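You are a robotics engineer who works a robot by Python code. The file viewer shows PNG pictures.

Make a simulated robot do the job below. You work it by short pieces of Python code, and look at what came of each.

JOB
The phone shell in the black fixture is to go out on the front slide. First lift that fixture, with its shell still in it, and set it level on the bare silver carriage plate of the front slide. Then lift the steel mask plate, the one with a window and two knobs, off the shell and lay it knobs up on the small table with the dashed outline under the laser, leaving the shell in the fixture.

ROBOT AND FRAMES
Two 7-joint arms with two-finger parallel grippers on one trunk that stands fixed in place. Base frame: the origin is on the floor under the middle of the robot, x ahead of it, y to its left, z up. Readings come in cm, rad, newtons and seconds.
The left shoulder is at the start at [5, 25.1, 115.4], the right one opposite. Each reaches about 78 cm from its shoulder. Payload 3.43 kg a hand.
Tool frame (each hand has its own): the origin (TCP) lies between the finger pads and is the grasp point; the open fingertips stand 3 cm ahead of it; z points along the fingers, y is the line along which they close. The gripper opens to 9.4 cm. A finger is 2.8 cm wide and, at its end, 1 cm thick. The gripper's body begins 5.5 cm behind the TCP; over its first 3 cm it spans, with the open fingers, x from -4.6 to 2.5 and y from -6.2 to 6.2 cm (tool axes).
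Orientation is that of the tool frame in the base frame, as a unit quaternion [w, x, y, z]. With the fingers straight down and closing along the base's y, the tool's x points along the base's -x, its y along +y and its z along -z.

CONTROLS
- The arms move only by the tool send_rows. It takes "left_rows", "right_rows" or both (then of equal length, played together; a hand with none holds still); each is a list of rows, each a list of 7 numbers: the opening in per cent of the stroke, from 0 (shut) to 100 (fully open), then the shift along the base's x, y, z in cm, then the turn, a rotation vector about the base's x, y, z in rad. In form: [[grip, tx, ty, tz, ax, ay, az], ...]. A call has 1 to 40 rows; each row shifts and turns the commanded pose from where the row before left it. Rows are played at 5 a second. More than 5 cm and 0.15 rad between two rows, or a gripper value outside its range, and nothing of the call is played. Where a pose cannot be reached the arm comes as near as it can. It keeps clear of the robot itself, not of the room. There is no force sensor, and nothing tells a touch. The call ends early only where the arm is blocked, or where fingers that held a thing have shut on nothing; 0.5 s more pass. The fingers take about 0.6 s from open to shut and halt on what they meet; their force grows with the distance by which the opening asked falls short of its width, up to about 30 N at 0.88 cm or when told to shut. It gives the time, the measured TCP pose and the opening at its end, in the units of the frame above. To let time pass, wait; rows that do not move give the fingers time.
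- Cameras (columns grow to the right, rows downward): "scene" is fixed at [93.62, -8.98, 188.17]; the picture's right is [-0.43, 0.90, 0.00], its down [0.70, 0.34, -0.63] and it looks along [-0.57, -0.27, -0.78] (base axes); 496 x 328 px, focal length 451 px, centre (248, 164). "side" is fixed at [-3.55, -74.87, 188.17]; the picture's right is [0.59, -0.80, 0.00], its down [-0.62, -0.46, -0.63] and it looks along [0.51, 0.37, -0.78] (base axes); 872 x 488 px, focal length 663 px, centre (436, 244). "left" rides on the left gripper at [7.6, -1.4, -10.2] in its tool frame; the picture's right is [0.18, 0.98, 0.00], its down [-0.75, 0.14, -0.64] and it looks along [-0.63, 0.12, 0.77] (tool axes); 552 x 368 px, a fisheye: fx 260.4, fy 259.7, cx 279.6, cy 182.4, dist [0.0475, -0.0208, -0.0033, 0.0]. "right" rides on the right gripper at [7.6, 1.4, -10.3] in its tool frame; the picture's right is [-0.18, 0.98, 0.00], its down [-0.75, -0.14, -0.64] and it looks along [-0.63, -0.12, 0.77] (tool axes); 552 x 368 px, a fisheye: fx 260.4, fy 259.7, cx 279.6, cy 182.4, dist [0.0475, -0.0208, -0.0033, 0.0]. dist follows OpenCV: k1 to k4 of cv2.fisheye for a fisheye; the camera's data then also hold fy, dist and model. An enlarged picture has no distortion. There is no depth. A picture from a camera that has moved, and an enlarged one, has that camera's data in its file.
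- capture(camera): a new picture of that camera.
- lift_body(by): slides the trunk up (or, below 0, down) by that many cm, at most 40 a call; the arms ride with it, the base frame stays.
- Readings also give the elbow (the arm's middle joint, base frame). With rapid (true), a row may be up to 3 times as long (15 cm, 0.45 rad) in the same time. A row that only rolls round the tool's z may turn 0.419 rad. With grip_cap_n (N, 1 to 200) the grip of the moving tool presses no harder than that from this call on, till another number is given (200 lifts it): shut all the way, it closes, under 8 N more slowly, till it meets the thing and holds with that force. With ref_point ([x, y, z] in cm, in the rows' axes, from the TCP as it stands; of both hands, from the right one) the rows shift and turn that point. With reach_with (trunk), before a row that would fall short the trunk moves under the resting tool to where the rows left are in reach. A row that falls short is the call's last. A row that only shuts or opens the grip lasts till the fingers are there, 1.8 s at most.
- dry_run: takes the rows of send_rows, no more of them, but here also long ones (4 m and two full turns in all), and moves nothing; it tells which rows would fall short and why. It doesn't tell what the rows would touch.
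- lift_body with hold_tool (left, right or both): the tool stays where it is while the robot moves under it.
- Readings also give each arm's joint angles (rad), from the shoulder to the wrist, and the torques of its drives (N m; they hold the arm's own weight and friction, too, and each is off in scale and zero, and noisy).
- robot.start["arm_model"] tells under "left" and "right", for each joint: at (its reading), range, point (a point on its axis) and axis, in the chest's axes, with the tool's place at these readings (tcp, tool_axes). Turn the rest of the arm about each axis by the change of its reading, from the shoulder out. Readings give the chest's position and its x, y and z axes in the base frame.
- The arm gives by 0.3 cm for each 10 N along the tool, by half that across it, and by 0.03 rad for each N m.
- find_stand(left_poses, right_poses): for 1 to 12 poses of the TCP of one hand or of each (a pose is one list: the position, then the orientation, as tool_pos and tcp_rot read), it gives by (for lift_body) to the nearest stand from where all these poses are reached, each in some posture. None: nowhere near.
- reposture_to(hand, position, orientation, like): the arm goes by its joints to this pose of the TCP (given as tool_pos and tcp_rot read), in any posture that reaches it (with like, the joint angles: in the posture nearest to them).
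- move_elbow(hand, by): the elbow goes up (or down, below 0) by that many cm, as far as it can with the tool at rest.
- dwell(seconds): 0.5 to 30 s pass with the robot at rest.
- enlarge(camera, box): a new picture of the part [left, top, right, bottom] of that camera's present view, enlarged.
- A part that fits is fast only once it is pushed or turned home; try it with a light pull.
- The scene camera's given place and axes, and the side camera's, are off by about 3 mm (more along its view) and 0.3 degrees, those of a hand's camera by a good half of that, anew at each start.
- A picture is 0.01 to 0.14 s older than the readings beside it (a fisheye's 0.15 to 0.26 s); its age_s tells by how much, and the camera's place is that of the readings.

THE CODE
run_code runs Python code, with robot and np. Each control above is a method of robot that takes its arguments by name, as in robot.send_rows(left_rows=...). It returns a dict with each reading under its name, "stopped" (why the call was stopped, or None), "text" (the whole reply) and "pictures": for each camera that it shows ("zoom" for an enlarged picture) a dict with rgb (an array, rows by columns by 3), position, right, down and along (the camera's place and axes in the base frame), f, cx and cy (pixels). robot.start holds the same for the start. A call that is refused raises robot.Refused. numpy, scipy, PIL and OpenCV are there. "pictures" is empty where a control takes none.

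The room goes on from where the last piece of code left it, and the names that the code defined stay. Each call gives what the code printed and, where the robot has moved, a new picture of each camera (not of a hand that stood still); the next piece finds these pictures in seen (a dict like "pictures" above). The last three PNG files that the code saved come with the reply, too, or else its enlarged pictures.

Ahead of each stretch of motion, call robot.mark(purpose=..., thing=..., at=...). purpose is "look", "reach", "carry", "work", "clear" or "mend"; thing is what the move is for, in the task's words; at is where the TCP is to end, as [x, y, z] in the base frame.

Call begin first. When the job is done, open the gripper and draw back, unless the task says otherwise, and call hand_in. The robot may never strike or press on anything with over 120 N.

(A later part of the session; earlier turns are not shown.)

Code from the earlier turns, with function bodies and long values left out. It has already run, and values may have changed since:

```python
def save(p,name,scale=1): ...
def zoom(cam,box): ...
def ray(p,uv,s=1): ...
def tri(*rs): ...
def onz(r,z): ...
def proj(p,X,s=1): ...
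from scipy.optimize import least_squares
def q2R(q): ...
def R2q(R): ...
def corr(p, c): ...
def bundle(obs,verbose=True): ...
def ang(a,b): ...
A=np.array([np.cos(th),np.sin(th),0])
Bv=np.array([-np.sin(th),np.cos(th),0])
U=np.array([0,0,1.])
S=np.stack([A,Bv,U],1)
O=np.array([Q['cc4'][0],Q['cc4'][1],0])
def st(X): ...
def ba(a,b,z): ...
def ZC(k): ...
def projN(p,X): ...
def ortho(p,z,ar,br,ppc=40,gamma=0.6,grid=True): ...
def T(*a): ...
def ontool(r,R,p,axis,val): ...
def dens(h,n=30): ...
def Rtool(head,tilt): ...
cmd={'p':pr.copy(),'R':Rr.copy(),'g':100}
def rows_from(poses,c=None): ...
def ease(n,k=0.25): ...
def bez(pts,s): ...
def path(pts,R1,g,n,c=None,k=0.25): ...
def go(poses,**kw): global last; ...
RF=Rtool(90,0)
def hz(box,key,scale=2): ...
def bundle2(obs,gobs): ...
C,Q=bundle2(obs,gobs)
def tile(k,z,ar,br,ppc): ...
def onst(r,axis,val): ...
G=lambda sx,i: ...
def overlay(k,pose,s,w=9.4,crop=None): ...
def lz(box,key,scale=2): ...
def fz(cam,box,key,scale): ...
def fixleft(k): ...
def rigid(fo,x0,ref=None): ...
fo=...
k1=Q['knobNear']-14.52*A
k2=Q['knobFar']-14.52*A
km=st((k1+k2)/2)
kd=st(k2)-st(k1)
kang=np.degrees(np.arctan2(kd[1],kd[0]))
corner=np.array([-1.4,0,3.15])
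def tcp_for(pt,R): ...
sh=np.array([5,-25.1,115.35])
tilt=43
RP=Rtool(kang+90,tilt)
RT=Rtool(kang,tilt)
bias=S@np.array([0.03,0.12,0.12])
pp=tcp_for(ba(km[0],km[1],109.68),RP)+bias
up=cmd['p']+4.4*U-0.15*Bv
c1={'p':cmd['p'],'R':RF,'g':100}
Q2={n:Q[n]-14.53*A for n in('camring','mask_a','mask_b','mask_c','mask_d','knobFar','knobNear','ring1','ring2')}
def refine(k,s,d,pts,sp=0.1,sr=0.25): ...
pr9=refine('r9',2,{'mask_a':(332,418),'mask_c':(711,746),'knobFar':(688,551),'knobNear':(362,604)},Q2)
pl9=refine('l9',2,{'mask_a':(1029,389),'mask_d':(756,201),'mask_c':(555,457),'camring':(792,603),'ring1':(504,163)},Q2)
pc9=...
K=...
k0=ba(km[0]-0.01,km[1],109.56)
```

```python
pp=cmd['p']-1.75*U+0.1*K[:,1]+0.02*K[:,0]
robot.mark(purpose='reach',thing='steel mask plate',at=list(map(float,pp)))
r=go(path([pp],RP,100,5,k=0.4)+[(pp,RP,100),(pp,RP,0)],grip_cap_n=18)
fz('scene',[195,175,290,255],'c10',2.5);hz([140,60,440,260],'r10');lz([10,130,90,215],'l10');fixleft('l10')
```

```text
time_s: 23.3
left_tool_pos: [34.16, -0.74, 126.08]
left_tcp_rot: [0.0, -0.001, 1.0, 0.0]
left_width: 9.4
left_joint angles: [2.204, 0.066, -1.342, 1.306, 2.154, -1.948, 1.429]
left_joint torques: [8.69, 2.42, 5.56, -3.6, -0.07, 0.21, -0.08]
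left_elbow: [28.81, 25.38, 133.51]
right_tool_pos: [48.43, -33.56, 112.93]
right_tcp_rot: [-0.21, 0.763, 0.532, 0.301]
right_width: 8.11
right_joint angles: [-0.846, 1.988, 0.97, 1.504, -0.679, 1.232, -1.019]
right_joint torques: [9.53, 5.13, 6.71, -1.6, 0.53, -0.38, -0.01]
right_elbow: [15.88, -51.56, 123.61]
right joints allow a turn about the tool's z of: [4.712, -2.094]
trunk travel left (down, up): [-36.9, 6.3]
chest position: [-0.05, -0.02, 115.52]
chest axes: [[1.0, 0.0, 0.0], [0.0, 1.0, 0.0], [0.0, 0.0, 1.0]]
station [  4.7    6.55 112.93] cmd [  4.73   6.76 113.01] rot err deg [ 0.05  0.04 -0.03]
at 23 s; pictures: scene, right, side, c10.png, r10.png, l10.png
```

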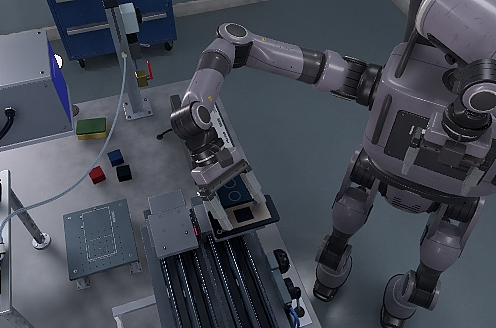

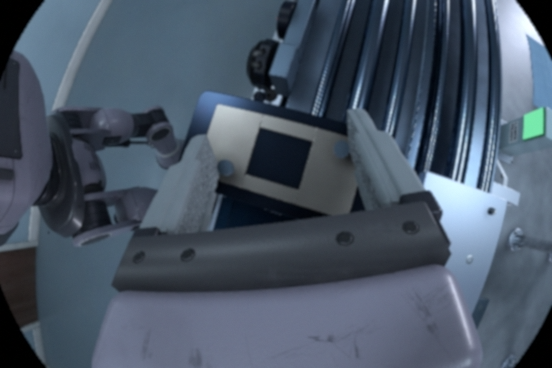

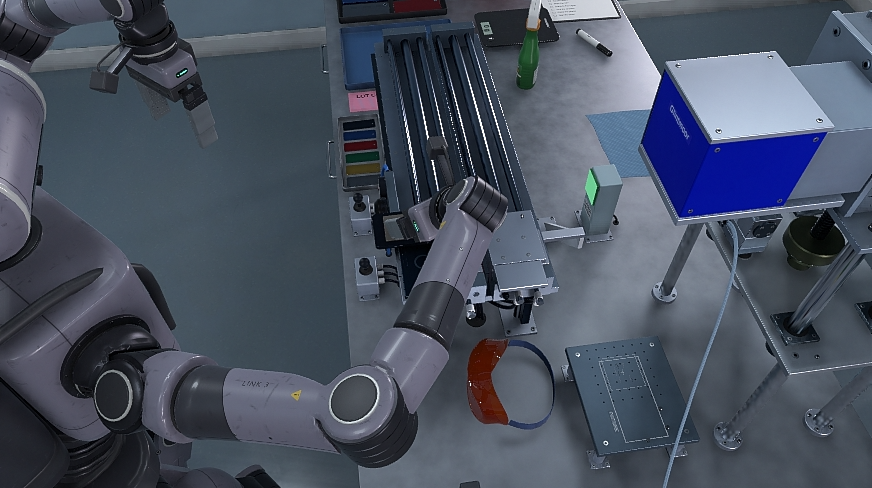

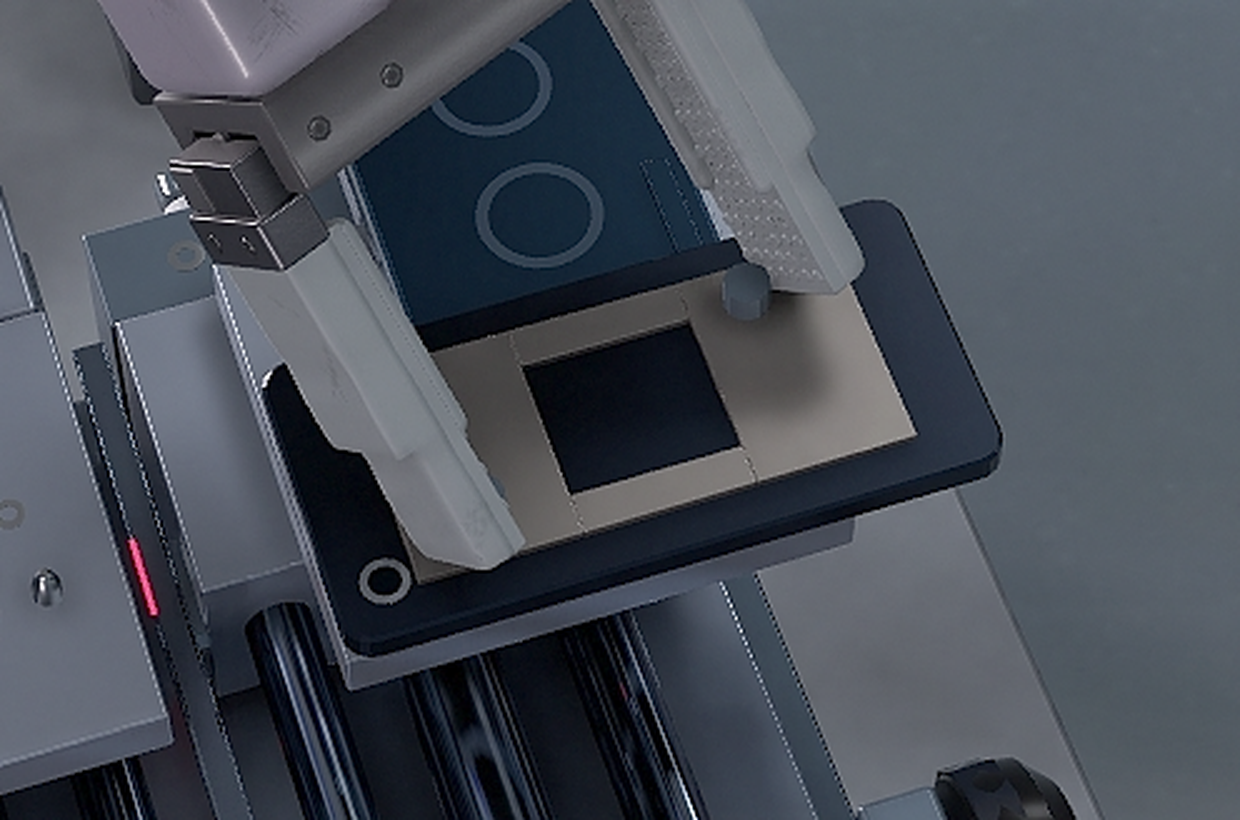

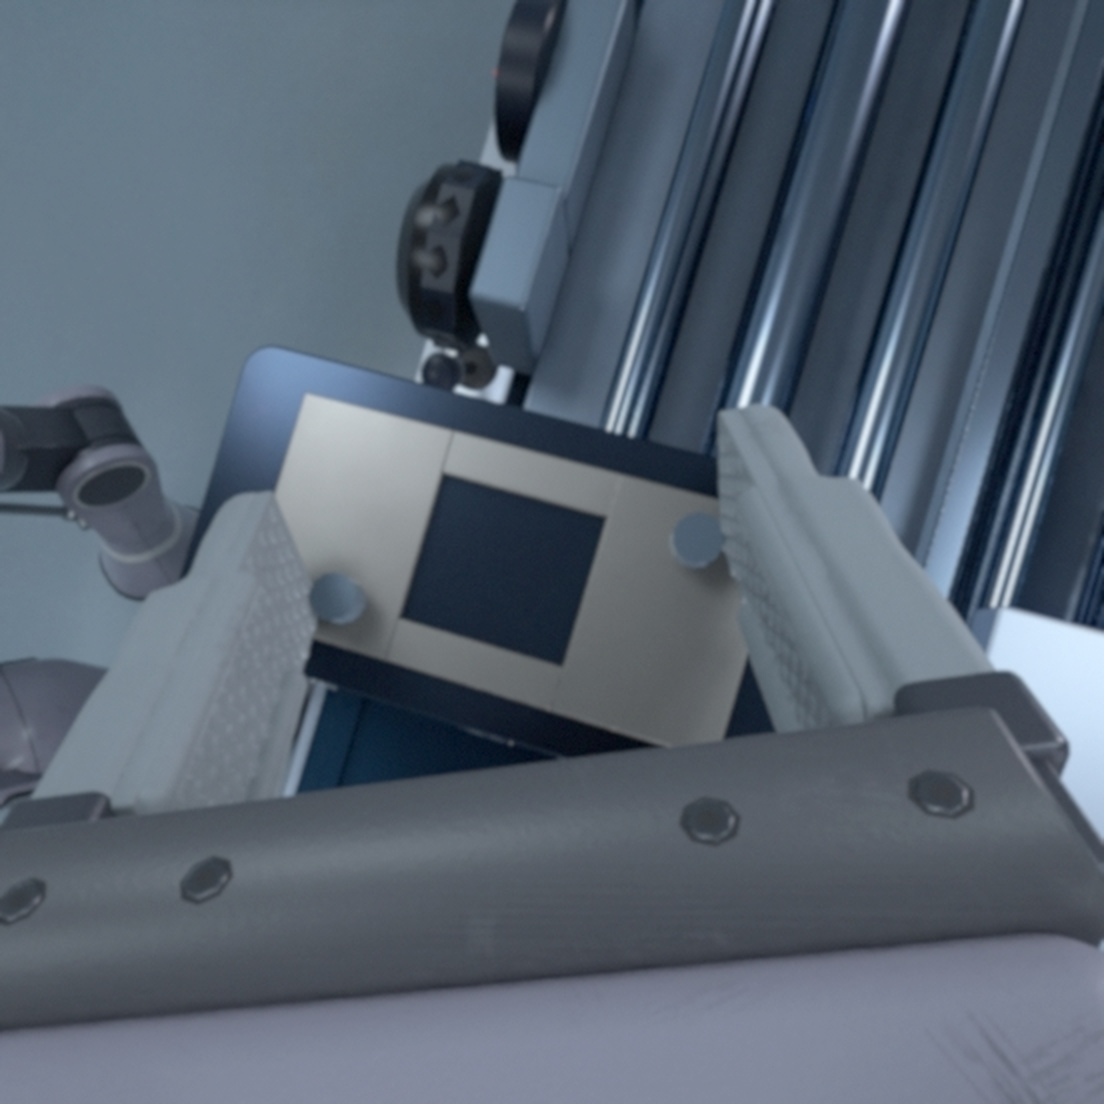

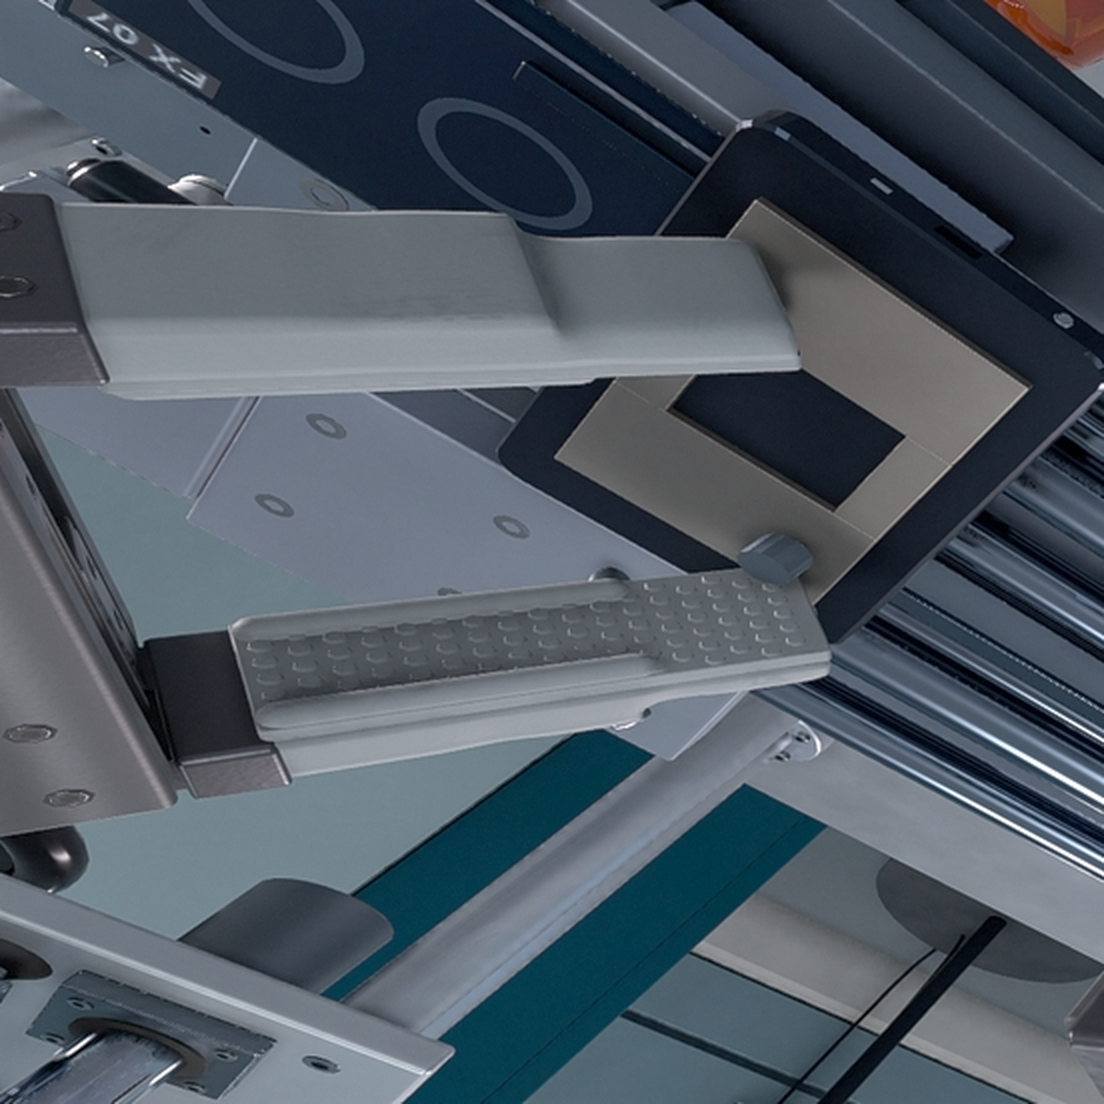

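```python
Rz=RT@RP.T
mc=ba(18.475-14.53,7.55,109.36)     # mask underside centre now
tgt=ba(36.7,-13.3,84.66)
pt=tgt+Rz@(pp-bias-mc)+bias
print('place tcp',st(pt))
robot.mark(purpose='carry',thing='steel mask plate',at=list(map(float,pt)))
r=go(path([pp+3*U],RP,0,6,k=0.5))
fz('scene',[195,175,290,255],'c11',2.5);hz([140,60,440,260],'r11');fz('side',[390,270,580,350],'s11',1.5)
hose=dens(np.array([[51.1,-3.6,109.7],[48.6,-8.7,108.3],[46.6,-12.8,104.1],[43.5,-17.4,99.4],[40.5,-21.8,96],[37.1,-27,93.6],[34.5,-31.7,91.7],[27,-46,93],[19,-61.6,103.2]]))
def boxpts(x,y,z,n=5): return np.array(np.meshgrid(np.linspace(*x,n),np.linspace(*y,n),np.linspace(*z,n))).reshape(3,-1).T
mk=np.array([RP.T@(mc+a*A+b*Bv-(pp-bias)) for a in(-5.2,0,5.2) for b in(-2.5,2.5)])
toolpts=np.vstack([boxpts((-1.4,1.4),(-6,6),(-5.5,3.15)),boxpts((-4.6,2.6),(-6.2,6.2),(-11,-5.5)),boxpts((6,10),(-0.5,3.3),(-13,-9)),boxpts((-4.5,4.5),(-4.5,4.5),(-23,-11)),mk])
def dbox(X,lo,hi): return np.linalg.norm(np.maximum(0,np.maximum(np.array(lo)-X,X-np.array(hi))),axis=1).min()
def clear(poses):
    for p,R,g in poses:
        X=(p+toolpts@R.T-O)@S
        print(st(p),'wrist',st(p-19*R[:,2]),'slide %.1f hose %.1f laser %.1f reach %.1f'%(dbox(X,(-1,-7,78),(25,70,108.1)),np.linalg.norm(X[:,None]-hose[None],axis=2).min(),dbox(X,(30,-16,126),(60,-3,146)),np.linalg.norm(p-19*R[:,2]-sh)))
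def carry(n=28):
    pts=[cmd['p'],ba(10,-12,121),ba(21,-24,116),ba(30,-17,97),pt+1.5*U]
    ss=np.linspace(0,1,400);cur=np.array([bez(pts,s) for s in ss]);L=np.r_[0,np.cumsum(np.linalg.norm(np.diff(cur,axis=0),axis=1))]
    out=[];ya=np.r_[ease(19,0.25),np.ones(n-19)]
    for e,y in zip(ease(n,0.25),ya): out.append((bez(pts,np.interp(e*L[-1],L,ss)),Rtool(kang+90-90*y,tilt),0))
    return out
cp=carry();clear(cp)
rw=np.array(rows_from(cp));print(np.linalg.norm(rw[:,1:4],axis=1).max(),np.linalg.norm(rw[:,4:],axis=1).max())
print(robot.dry_run(right_rows=rw.tolist())['text'])
```

```text
place tcp [ 35.82 -13.94  88.31]
time_s: 24.8
left_tool_pos: [34.16, -0.75, 126.08]
left_tcp_rot: [0.0, -0.001, 1.0, 0.0]
left_width: 9.4
left_joint angles: [2.204, 0.066, -1.342, 1.306, 2.154, -1.948, 1.429]
left_joint torques: [8.64, 2.75, 5.61, -3.24, -0.07, 0.13, -0.02]
left_elbow: [28.81, 25.38, 133.51]
right_tool_pos: [48.42, -33.47, 115.86]
right_tcp_rot: [-0.21, 0.764, 0.531, 0.301]
right_width: 8.11
right_joint angles: [-0.801, 2.021, 0.983, 1.459, -0.658, 1.29, -0.991]
right_joint torques: [10.18, 5.77, 6.96, -1.96, 0.66, -0.43, -0.02]
right_elbow: [16.03, -51.18, 124.68]
right joints allow a turn about the tool's z of: [4.538, -2.094]
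trunk travel left (down, up): [-36.9, 6.3]
chest position: [-0.05, -0.02, 115.52]
chest axes: [[1.0, 0.0, -0.0001], [0.0, 1.0, 0.0], [0.0001, 0.0, 1.0]]
station [  4.63   6.61 115.86] cmd [  4.73   6.76 116.01] rot err deg [ 0.02  0.09 -0.18]
[  4.79   6.58 116.06] wrist [ 10.11  -5.24 129.95] slide 4.4 hose 36.9 laser 13.3 reach 46.4
[  4.94   6.03 116.2 ] wrist [  9.85  -5.96 130.09] slide 4.6 hose 36.8 laser 13.7 reach 46.0
[  5.22   5.12 116.42] wrist [  9.42  -7.14 130.32] slide 4.8 hose 36.8 laser 14.4 reach 45.4
[  5.63   3.84 116.71] wrist [  8.82  -8.72 130.6 ] slide 5.1 hose 36.9 laser 15.3 reach 44.6
[  6.19   2.2  117.03] wrist [  8.06 -10.63 130.92] slide 5.4 hose 36.8 laser 16.5 reach 43.6
[  6.95   0.2  117.33] wrist [  7.4  -12.75 131.23] slide 5.7 hose 36.5 laser 16.6 reach 42.8
[  7.95  -2.13 117.56] wrist [  6.98 -15.05 131.46] slide 5.9 hose 35.8 laser 16.2 reach 42.2
[  9.15  -4.6  117.62] wrist [  6.77 -17.33 131.51] slide 6.0 hose 33.9 laser 15.3 reach 42.0
[ 10.5   -6.99 117.45] wrist [  6.72 -19.38 131.34] slide 5.8 hose 32.0 laser 14.4 reach 41.9
[ 11.98  -9.25 117.02] wrist [  6.87 -21.16 130.91] slide 5.4 hose 30.0 laser 13.4 reach 41.9
[ 13.6  -11.34 116.29] wrist [  7.21 -22.62 130.19] slide 4.7 hose 28.0 laser 12.5 reach 42.1
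[ 15.33 -13.2  115.25] wrist [  7.74 -23.7  129.15] slide 3.6 hose 25.8 laser 11.3 reach 42.4
[ 17.14 -14.76 113.91] wrist [  8.44 -24.36 127.8 ] slide 2.5 hose 23.6 laser 9.6 reach 42.7
[ 18.98 -15.98 112.28] wrist [  9.28 -24.57 126.18] slide 2.4 hose 21.2 laser 8.1 reach 43.1
[ 20.81 -16.86 110.44] wrist [ 10.27 -24.4  124.33] slide 3.3 hose 18.7 laser 7.3 reach 43.6
[ 22.6  -17.42 108.43] wrist [ 11.48 -24.07 122.33] slide 3.6 hose 16.2 laser 7.2 reach 44.4
[ 24.32 -17.68 106.31] wrist [ 12.83 -23.68 120.21] slide 3.9 hose 13.6 laser 7.7 reach 45.4
[ 25.97 -17.7  104.12] wrist [ 14.28 -23.29 118.02] slide 4.1 hose 11.1 laser 8.1 reach 46.6
[ 27.56 -17.5  101.89] wrist [ 15.81 -22.96 115.79] slide 4.6 hose 8.6 laser 8.9 reach 48.0
[ 29.1  -17.12  99.65] wrist [ 17.35 -22.58 113.54] slide 4.9 hose 6.2 laser 10.4 reach 49.5
[ 30.59 -16.6   97.41] wrist [ 18.84 -22.06 111.3 ] slide 4.9 hose 4.4 laser 12.3 reach 51.1
[ 31.95 -16.    95.34] wrist [ 20.2  -21.46 109.23] slide 4.9 hose 4.0 laser 14.3 reach 52.6
[ 33.1  -15.42  93.6 ] wrist [ 21.35 -20.88 107.5 ] slide 4.8 hose 4.1 laser 15.6 reach 53.9
[ 34.05 -14.91  92.21] wrist [ 22.3  -20.37 106.1 ] slide 4.8 hose 4.3 laser 16.2 reach 55.1
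[ 34.8  -14.49  91.14] wrist [ 23.05 -19.95 105.04] slide 4.7 hose 4.4 laser 16.7 reach 56.0
[ 35.36 -14.18  90.39] wrist [ 23.61 -19.64 104.29] slide 4.7 hose 4.2 laser 17.1 reach 56.7
[ 35.7  -14.    89.95] wrist [ 23.95 -19.46 103.85] slide 4.7 hose 4.0 laser 17.4 reach 57.1
[ 35.82 -13.94  89.81] wrist [ 24.07 -19.4  103.7 ] slide 4.7 hose 3.9 laser 17.5 reach 57.2
2.7448841740505396 0.11012963176790813
every row is in reach
at 25 s; pictures: scene, right, side, c11.png, r11.png, s11.png
```

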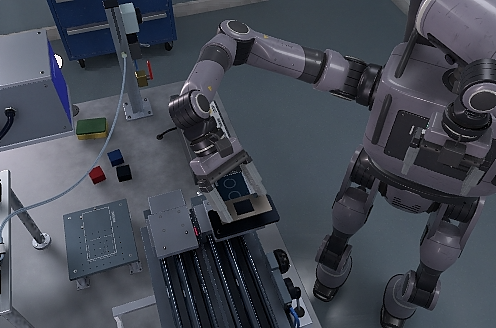

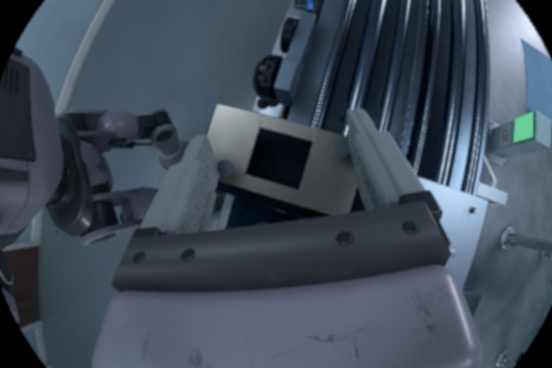

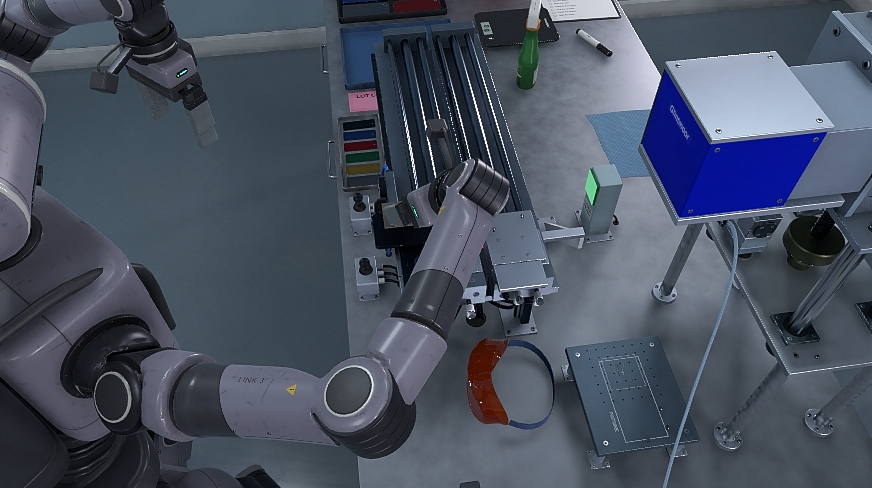

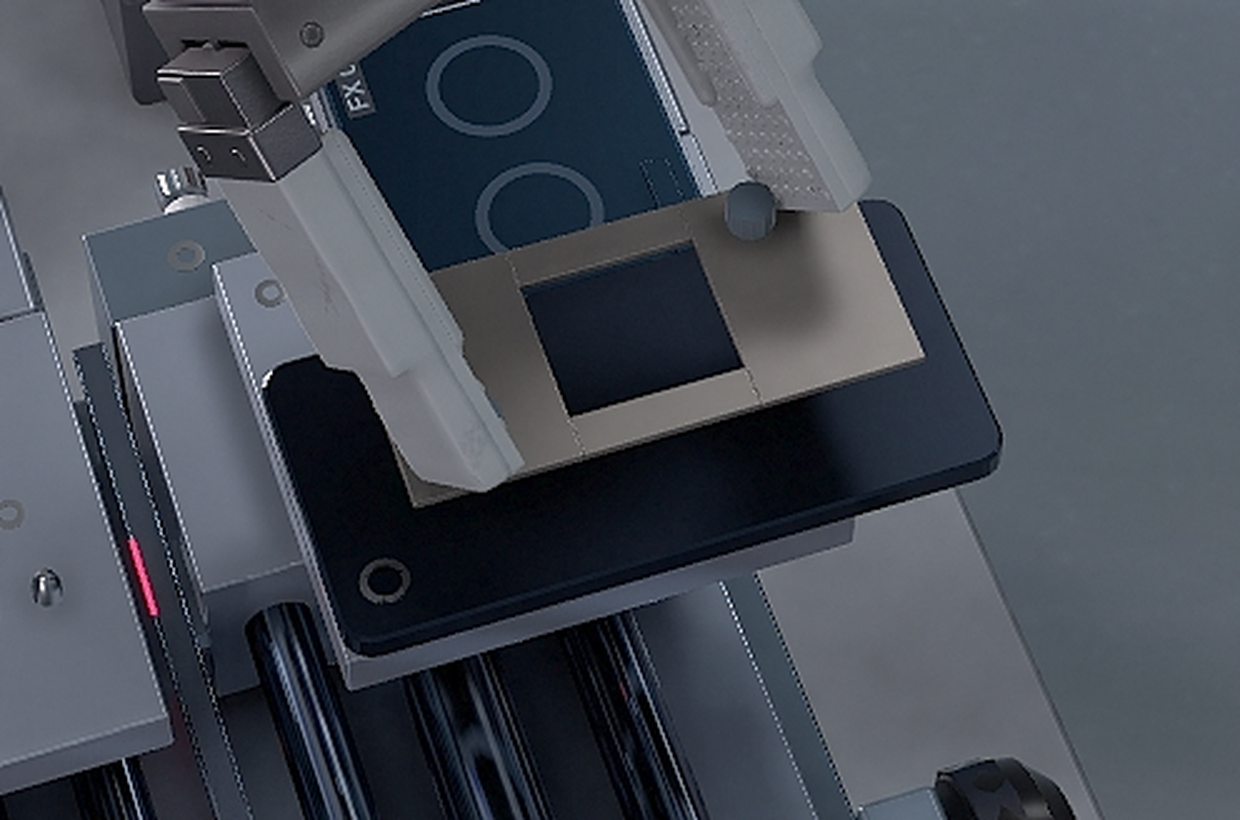

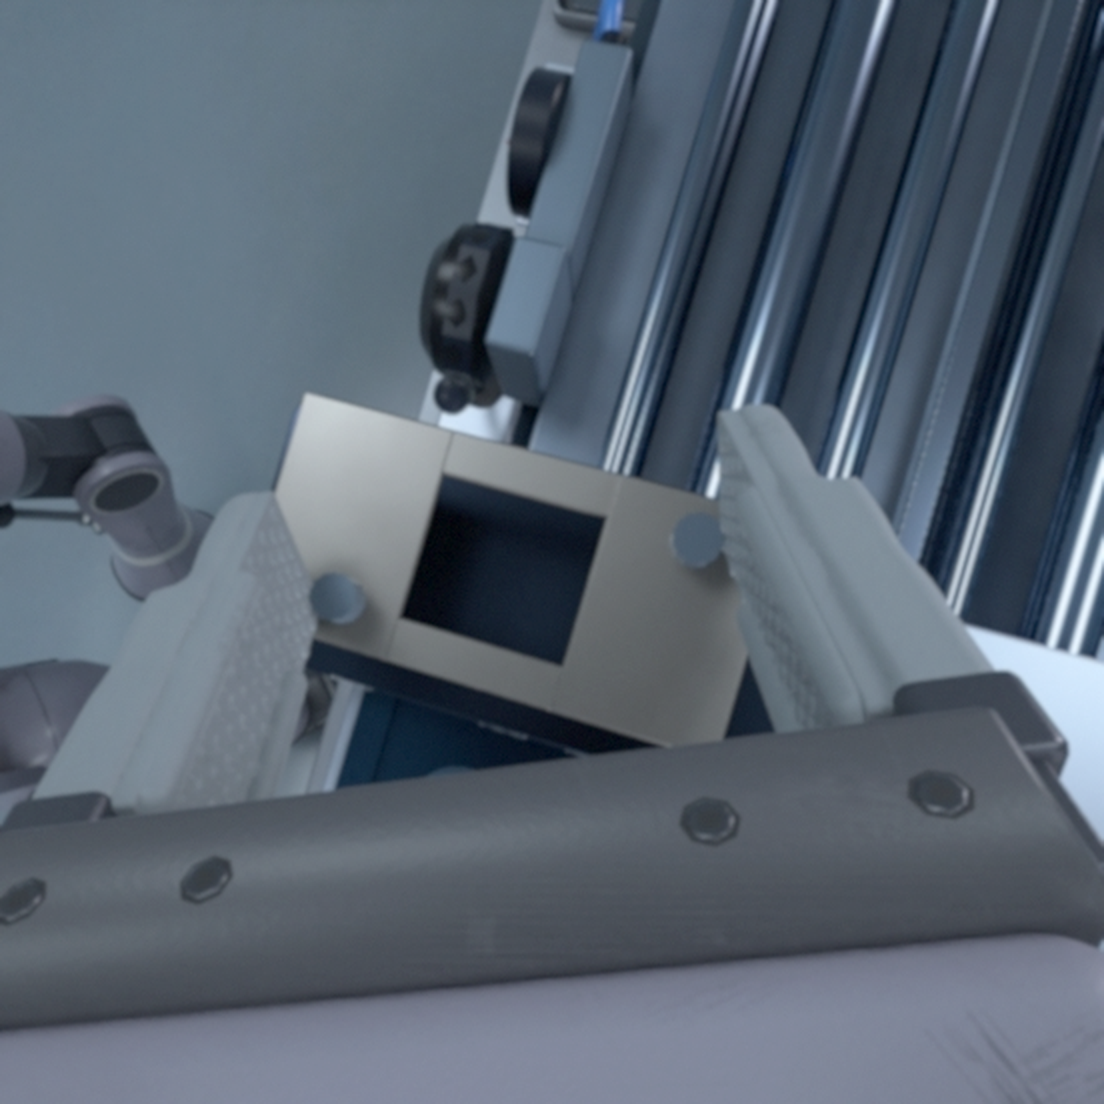

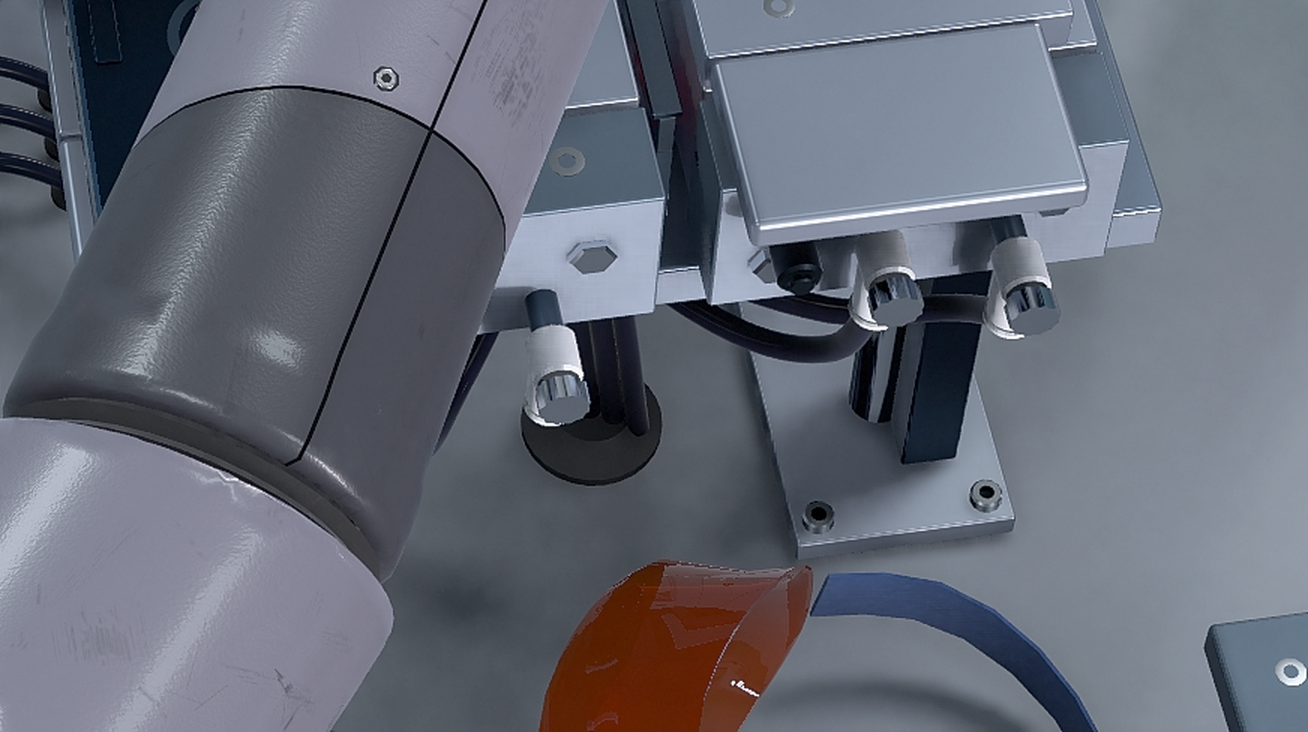

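```python
robot.mark(purpose='carry',thing='steel mask plate',at=list(map(float,pt)))
r=go(carry(26))
fz('scene',[50,190,155,295],'c12',2.5);hz([140,60,440,260],'r12');fz('side',[550,325,720,475],'s12',1.5)
```

```text
time_s: 31.0
left_tool_pos: [34.17, -0.75, 126.08]
left_tcp_rot: [0.0, -0.001, 1.0, 0.0]
left_width: 9.4
left_joint angles: [2.206, 0.066, -1.342, 1.304, 2.154, -1.95, 1.429]
left_joint torques: [8.63, 2.63, 5.43, -3.52, -0.03, 0.13, -0.11]
left_elbow: [29.11, 25.38, 133.56]
right_tool_pos: [55.71, -70.09, 89.66]
right_tcp_rot: [0.064, 0.916, -0.163, 0.361]
right_width: 8.11
right_joint angles: [0.866, 0.929, -0.328, 0.607, -2.105, 0.841, -0.309]
right_joint torques: [11.48, 6.98, 3.23, 3.76, 0.22, -0.88, -0.05]
right_elbow: [20.44, -48.52, 105.09]
right joints allow a turn about the tool's z of: [3.491, -2.618]
trunk travel left (down, up): [-36.9, 6.3]
chest position: [0.03, -0.02, 115.32]
chest axes: [[1.0, 0.0, -0.0001], [0.0, 1.0, 0.0], [0.0001, 0.0, 1.0]]
station [ 35.71 -14.08  89.66] cmd [ 35.82 -13.94  89.81] rot err deg [ 0.03 -0.    0.02]
at 31 s; pictures: scene, right, side, c12.png, r12.png, s12.png
```

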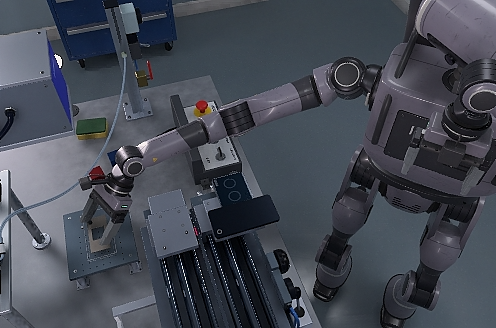

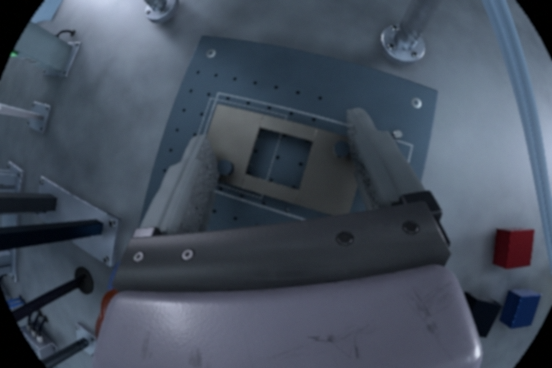

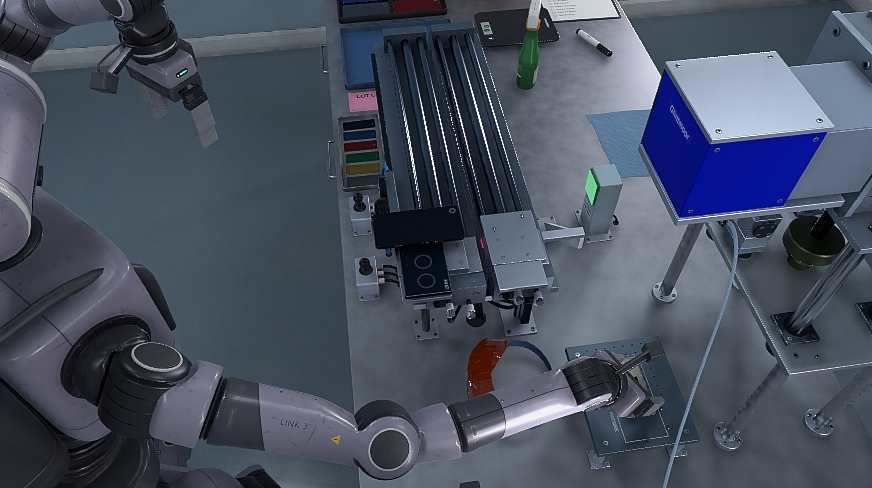

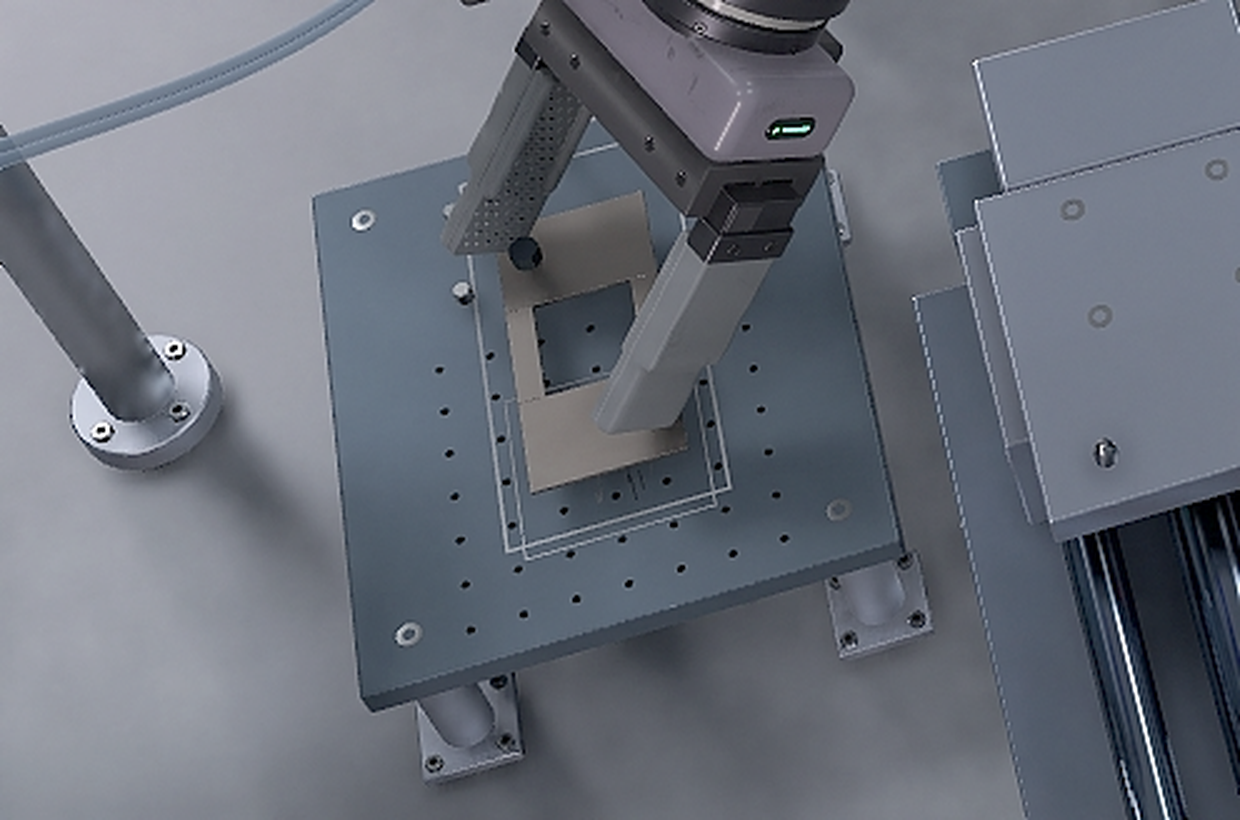

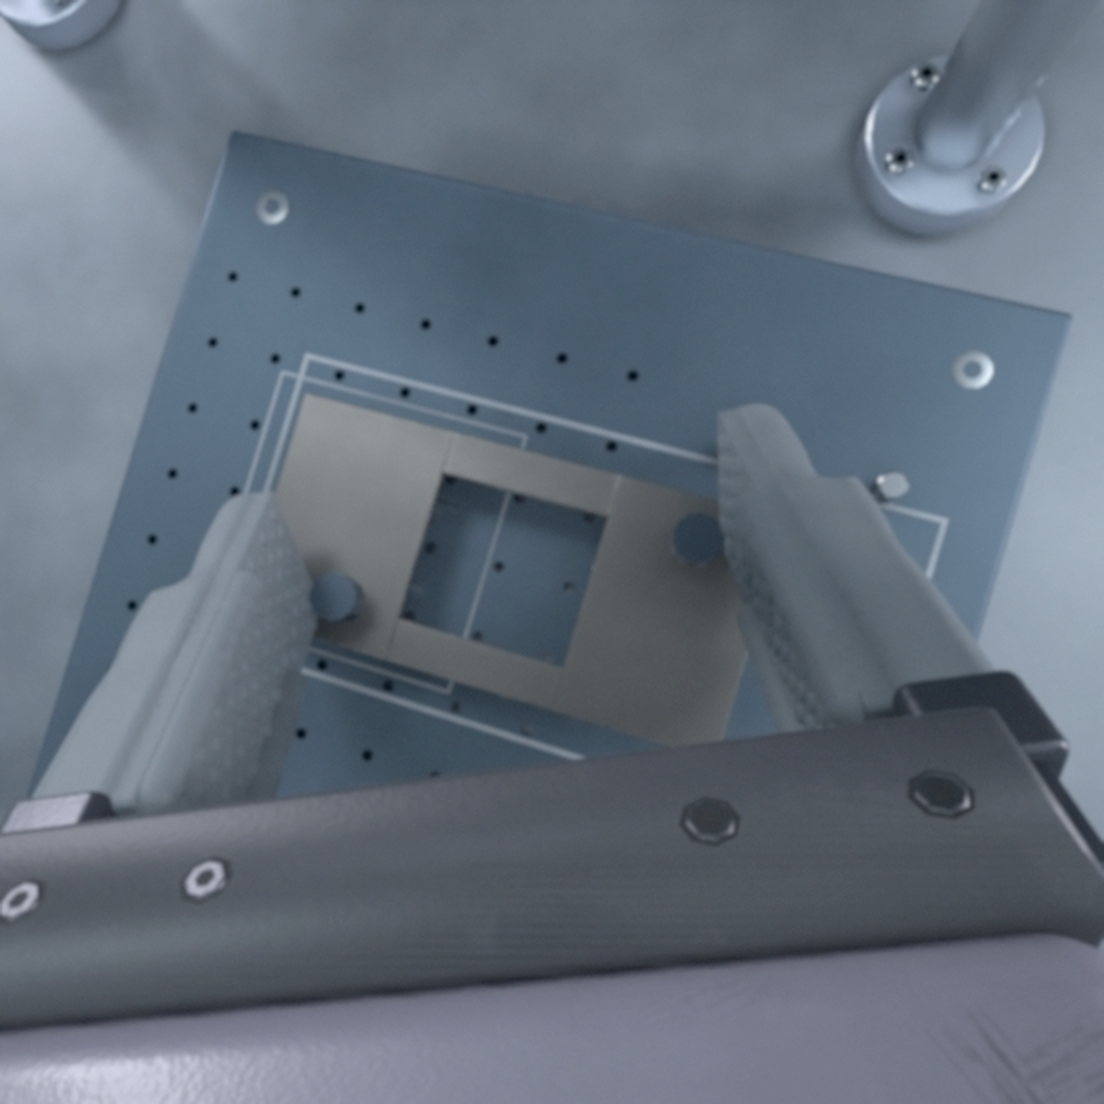

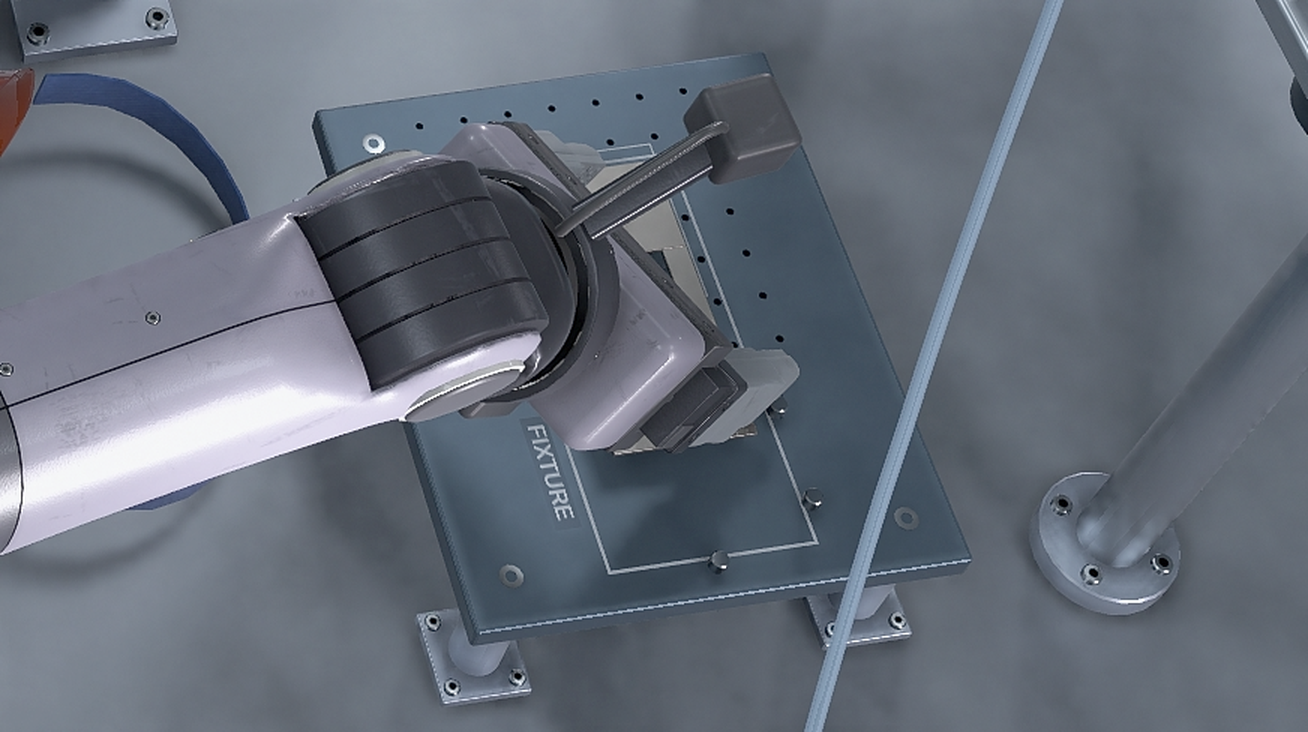

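```python
pr12=refine('r12',2,{'t_c2':(233,131),'t_c3':(1071,315),'o2':(306,355),'o3':(946,520)},Q)
for nm,rs in {'a':[ray(pr12,(305,394),2),ray(ZC('c12'),(531,491),2.5)],'c':[ray(ZC('s12'),(615,451),1.5),ray(ZC('c12'),(640,191),2.5)],'w1':[ray(pr12,(608,516),2),ray(ZC('c12'),(533,305),2.5)],'w2':[ray(pr12,(564,666),2),ray(ZC('c12'),(631,280),2.5)]}.items():
    X,e=tri(*rs);print(nm,st(X),e)
```

```text
r12 [-0.08  0.05  0.08] [-0.22 -0.09  0.11] [ 0.2  0.2  0.2  0.2  0.8 -0.5 -0.8  0.1]
a [39.13 -8.26 86.26] [0.01, 0.01]
c [ 34.27 -18.59  86.34] [0.03, 0.03]
w1 [ 38.29 -15.24  86.28] [0.01, 0.01]
w2 [ 35.1  -15.26  86.14] [0.02, 0.02]
at 31 s; pictures: none, as the robot has not moved
```

```python
pt=cmd['p']-1.46*U+0.08*A
robot.mark(purpose='carry',thing='steel mask plate',at=list(map(float,pt)))
r=go(path([pt],RT,0,6,k=0.4))
fz('scene',[50,190,155,295],'c13',2.5);hz([140,60,440,260],'r13');fz('side',[590,370,700,460],'s13',1.5)
```

```text
time_s: 32.4
left_tool_pos: [34.16, -0.73, 126.08]
left_tcp_rot: [0.0, -0.001, 1.0, 0.0]
left_width: 9.4
left_joint angles: [2.206, 0.066, -1.342, 1.304, 2.154, -1.95, 1.429]
left_joint torques: [8.63, 2.68, 5.5, -3.18, -0.06, 0.19, -0.07]
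left_elbow: [29.11, 25.38, 133.56]
right_tool_pos: [55.81, -70.0, 88.25]
right_tcp_rot: [0.064, 0.916, -0.162, 0.362]
right_width: 8.11
right_joint angles: [0.883, 0.902, -0.328, 0.541, -2.091, 0.806, -0.36]
right_joint torques: [11.08, 6.72, 2.68, 3.39, 0.11, -0.75, -0.03]
right_elbow: [20.66, -47.94, 105.14]
right joints allow a turn about the tool's z of: [3.491, -2.618]
trunk travel left (down, up): [-36.9, 6.3]
chest position: [0.02, -0.01, 115.33]
chest axes: [[1.0, 0.0, 0.0], [0.0, 1.0, -0.0001], [0.0, 0.0001, 1.0]]
station [ 35.72 -13.94  88.25] cmd [ 35.9  -13.94  88.35] rot err deg [ 0.06 -0.11  0.13]
at 32 s; pictures: scene, right, side, c13.png, r13.png, s13.png
```

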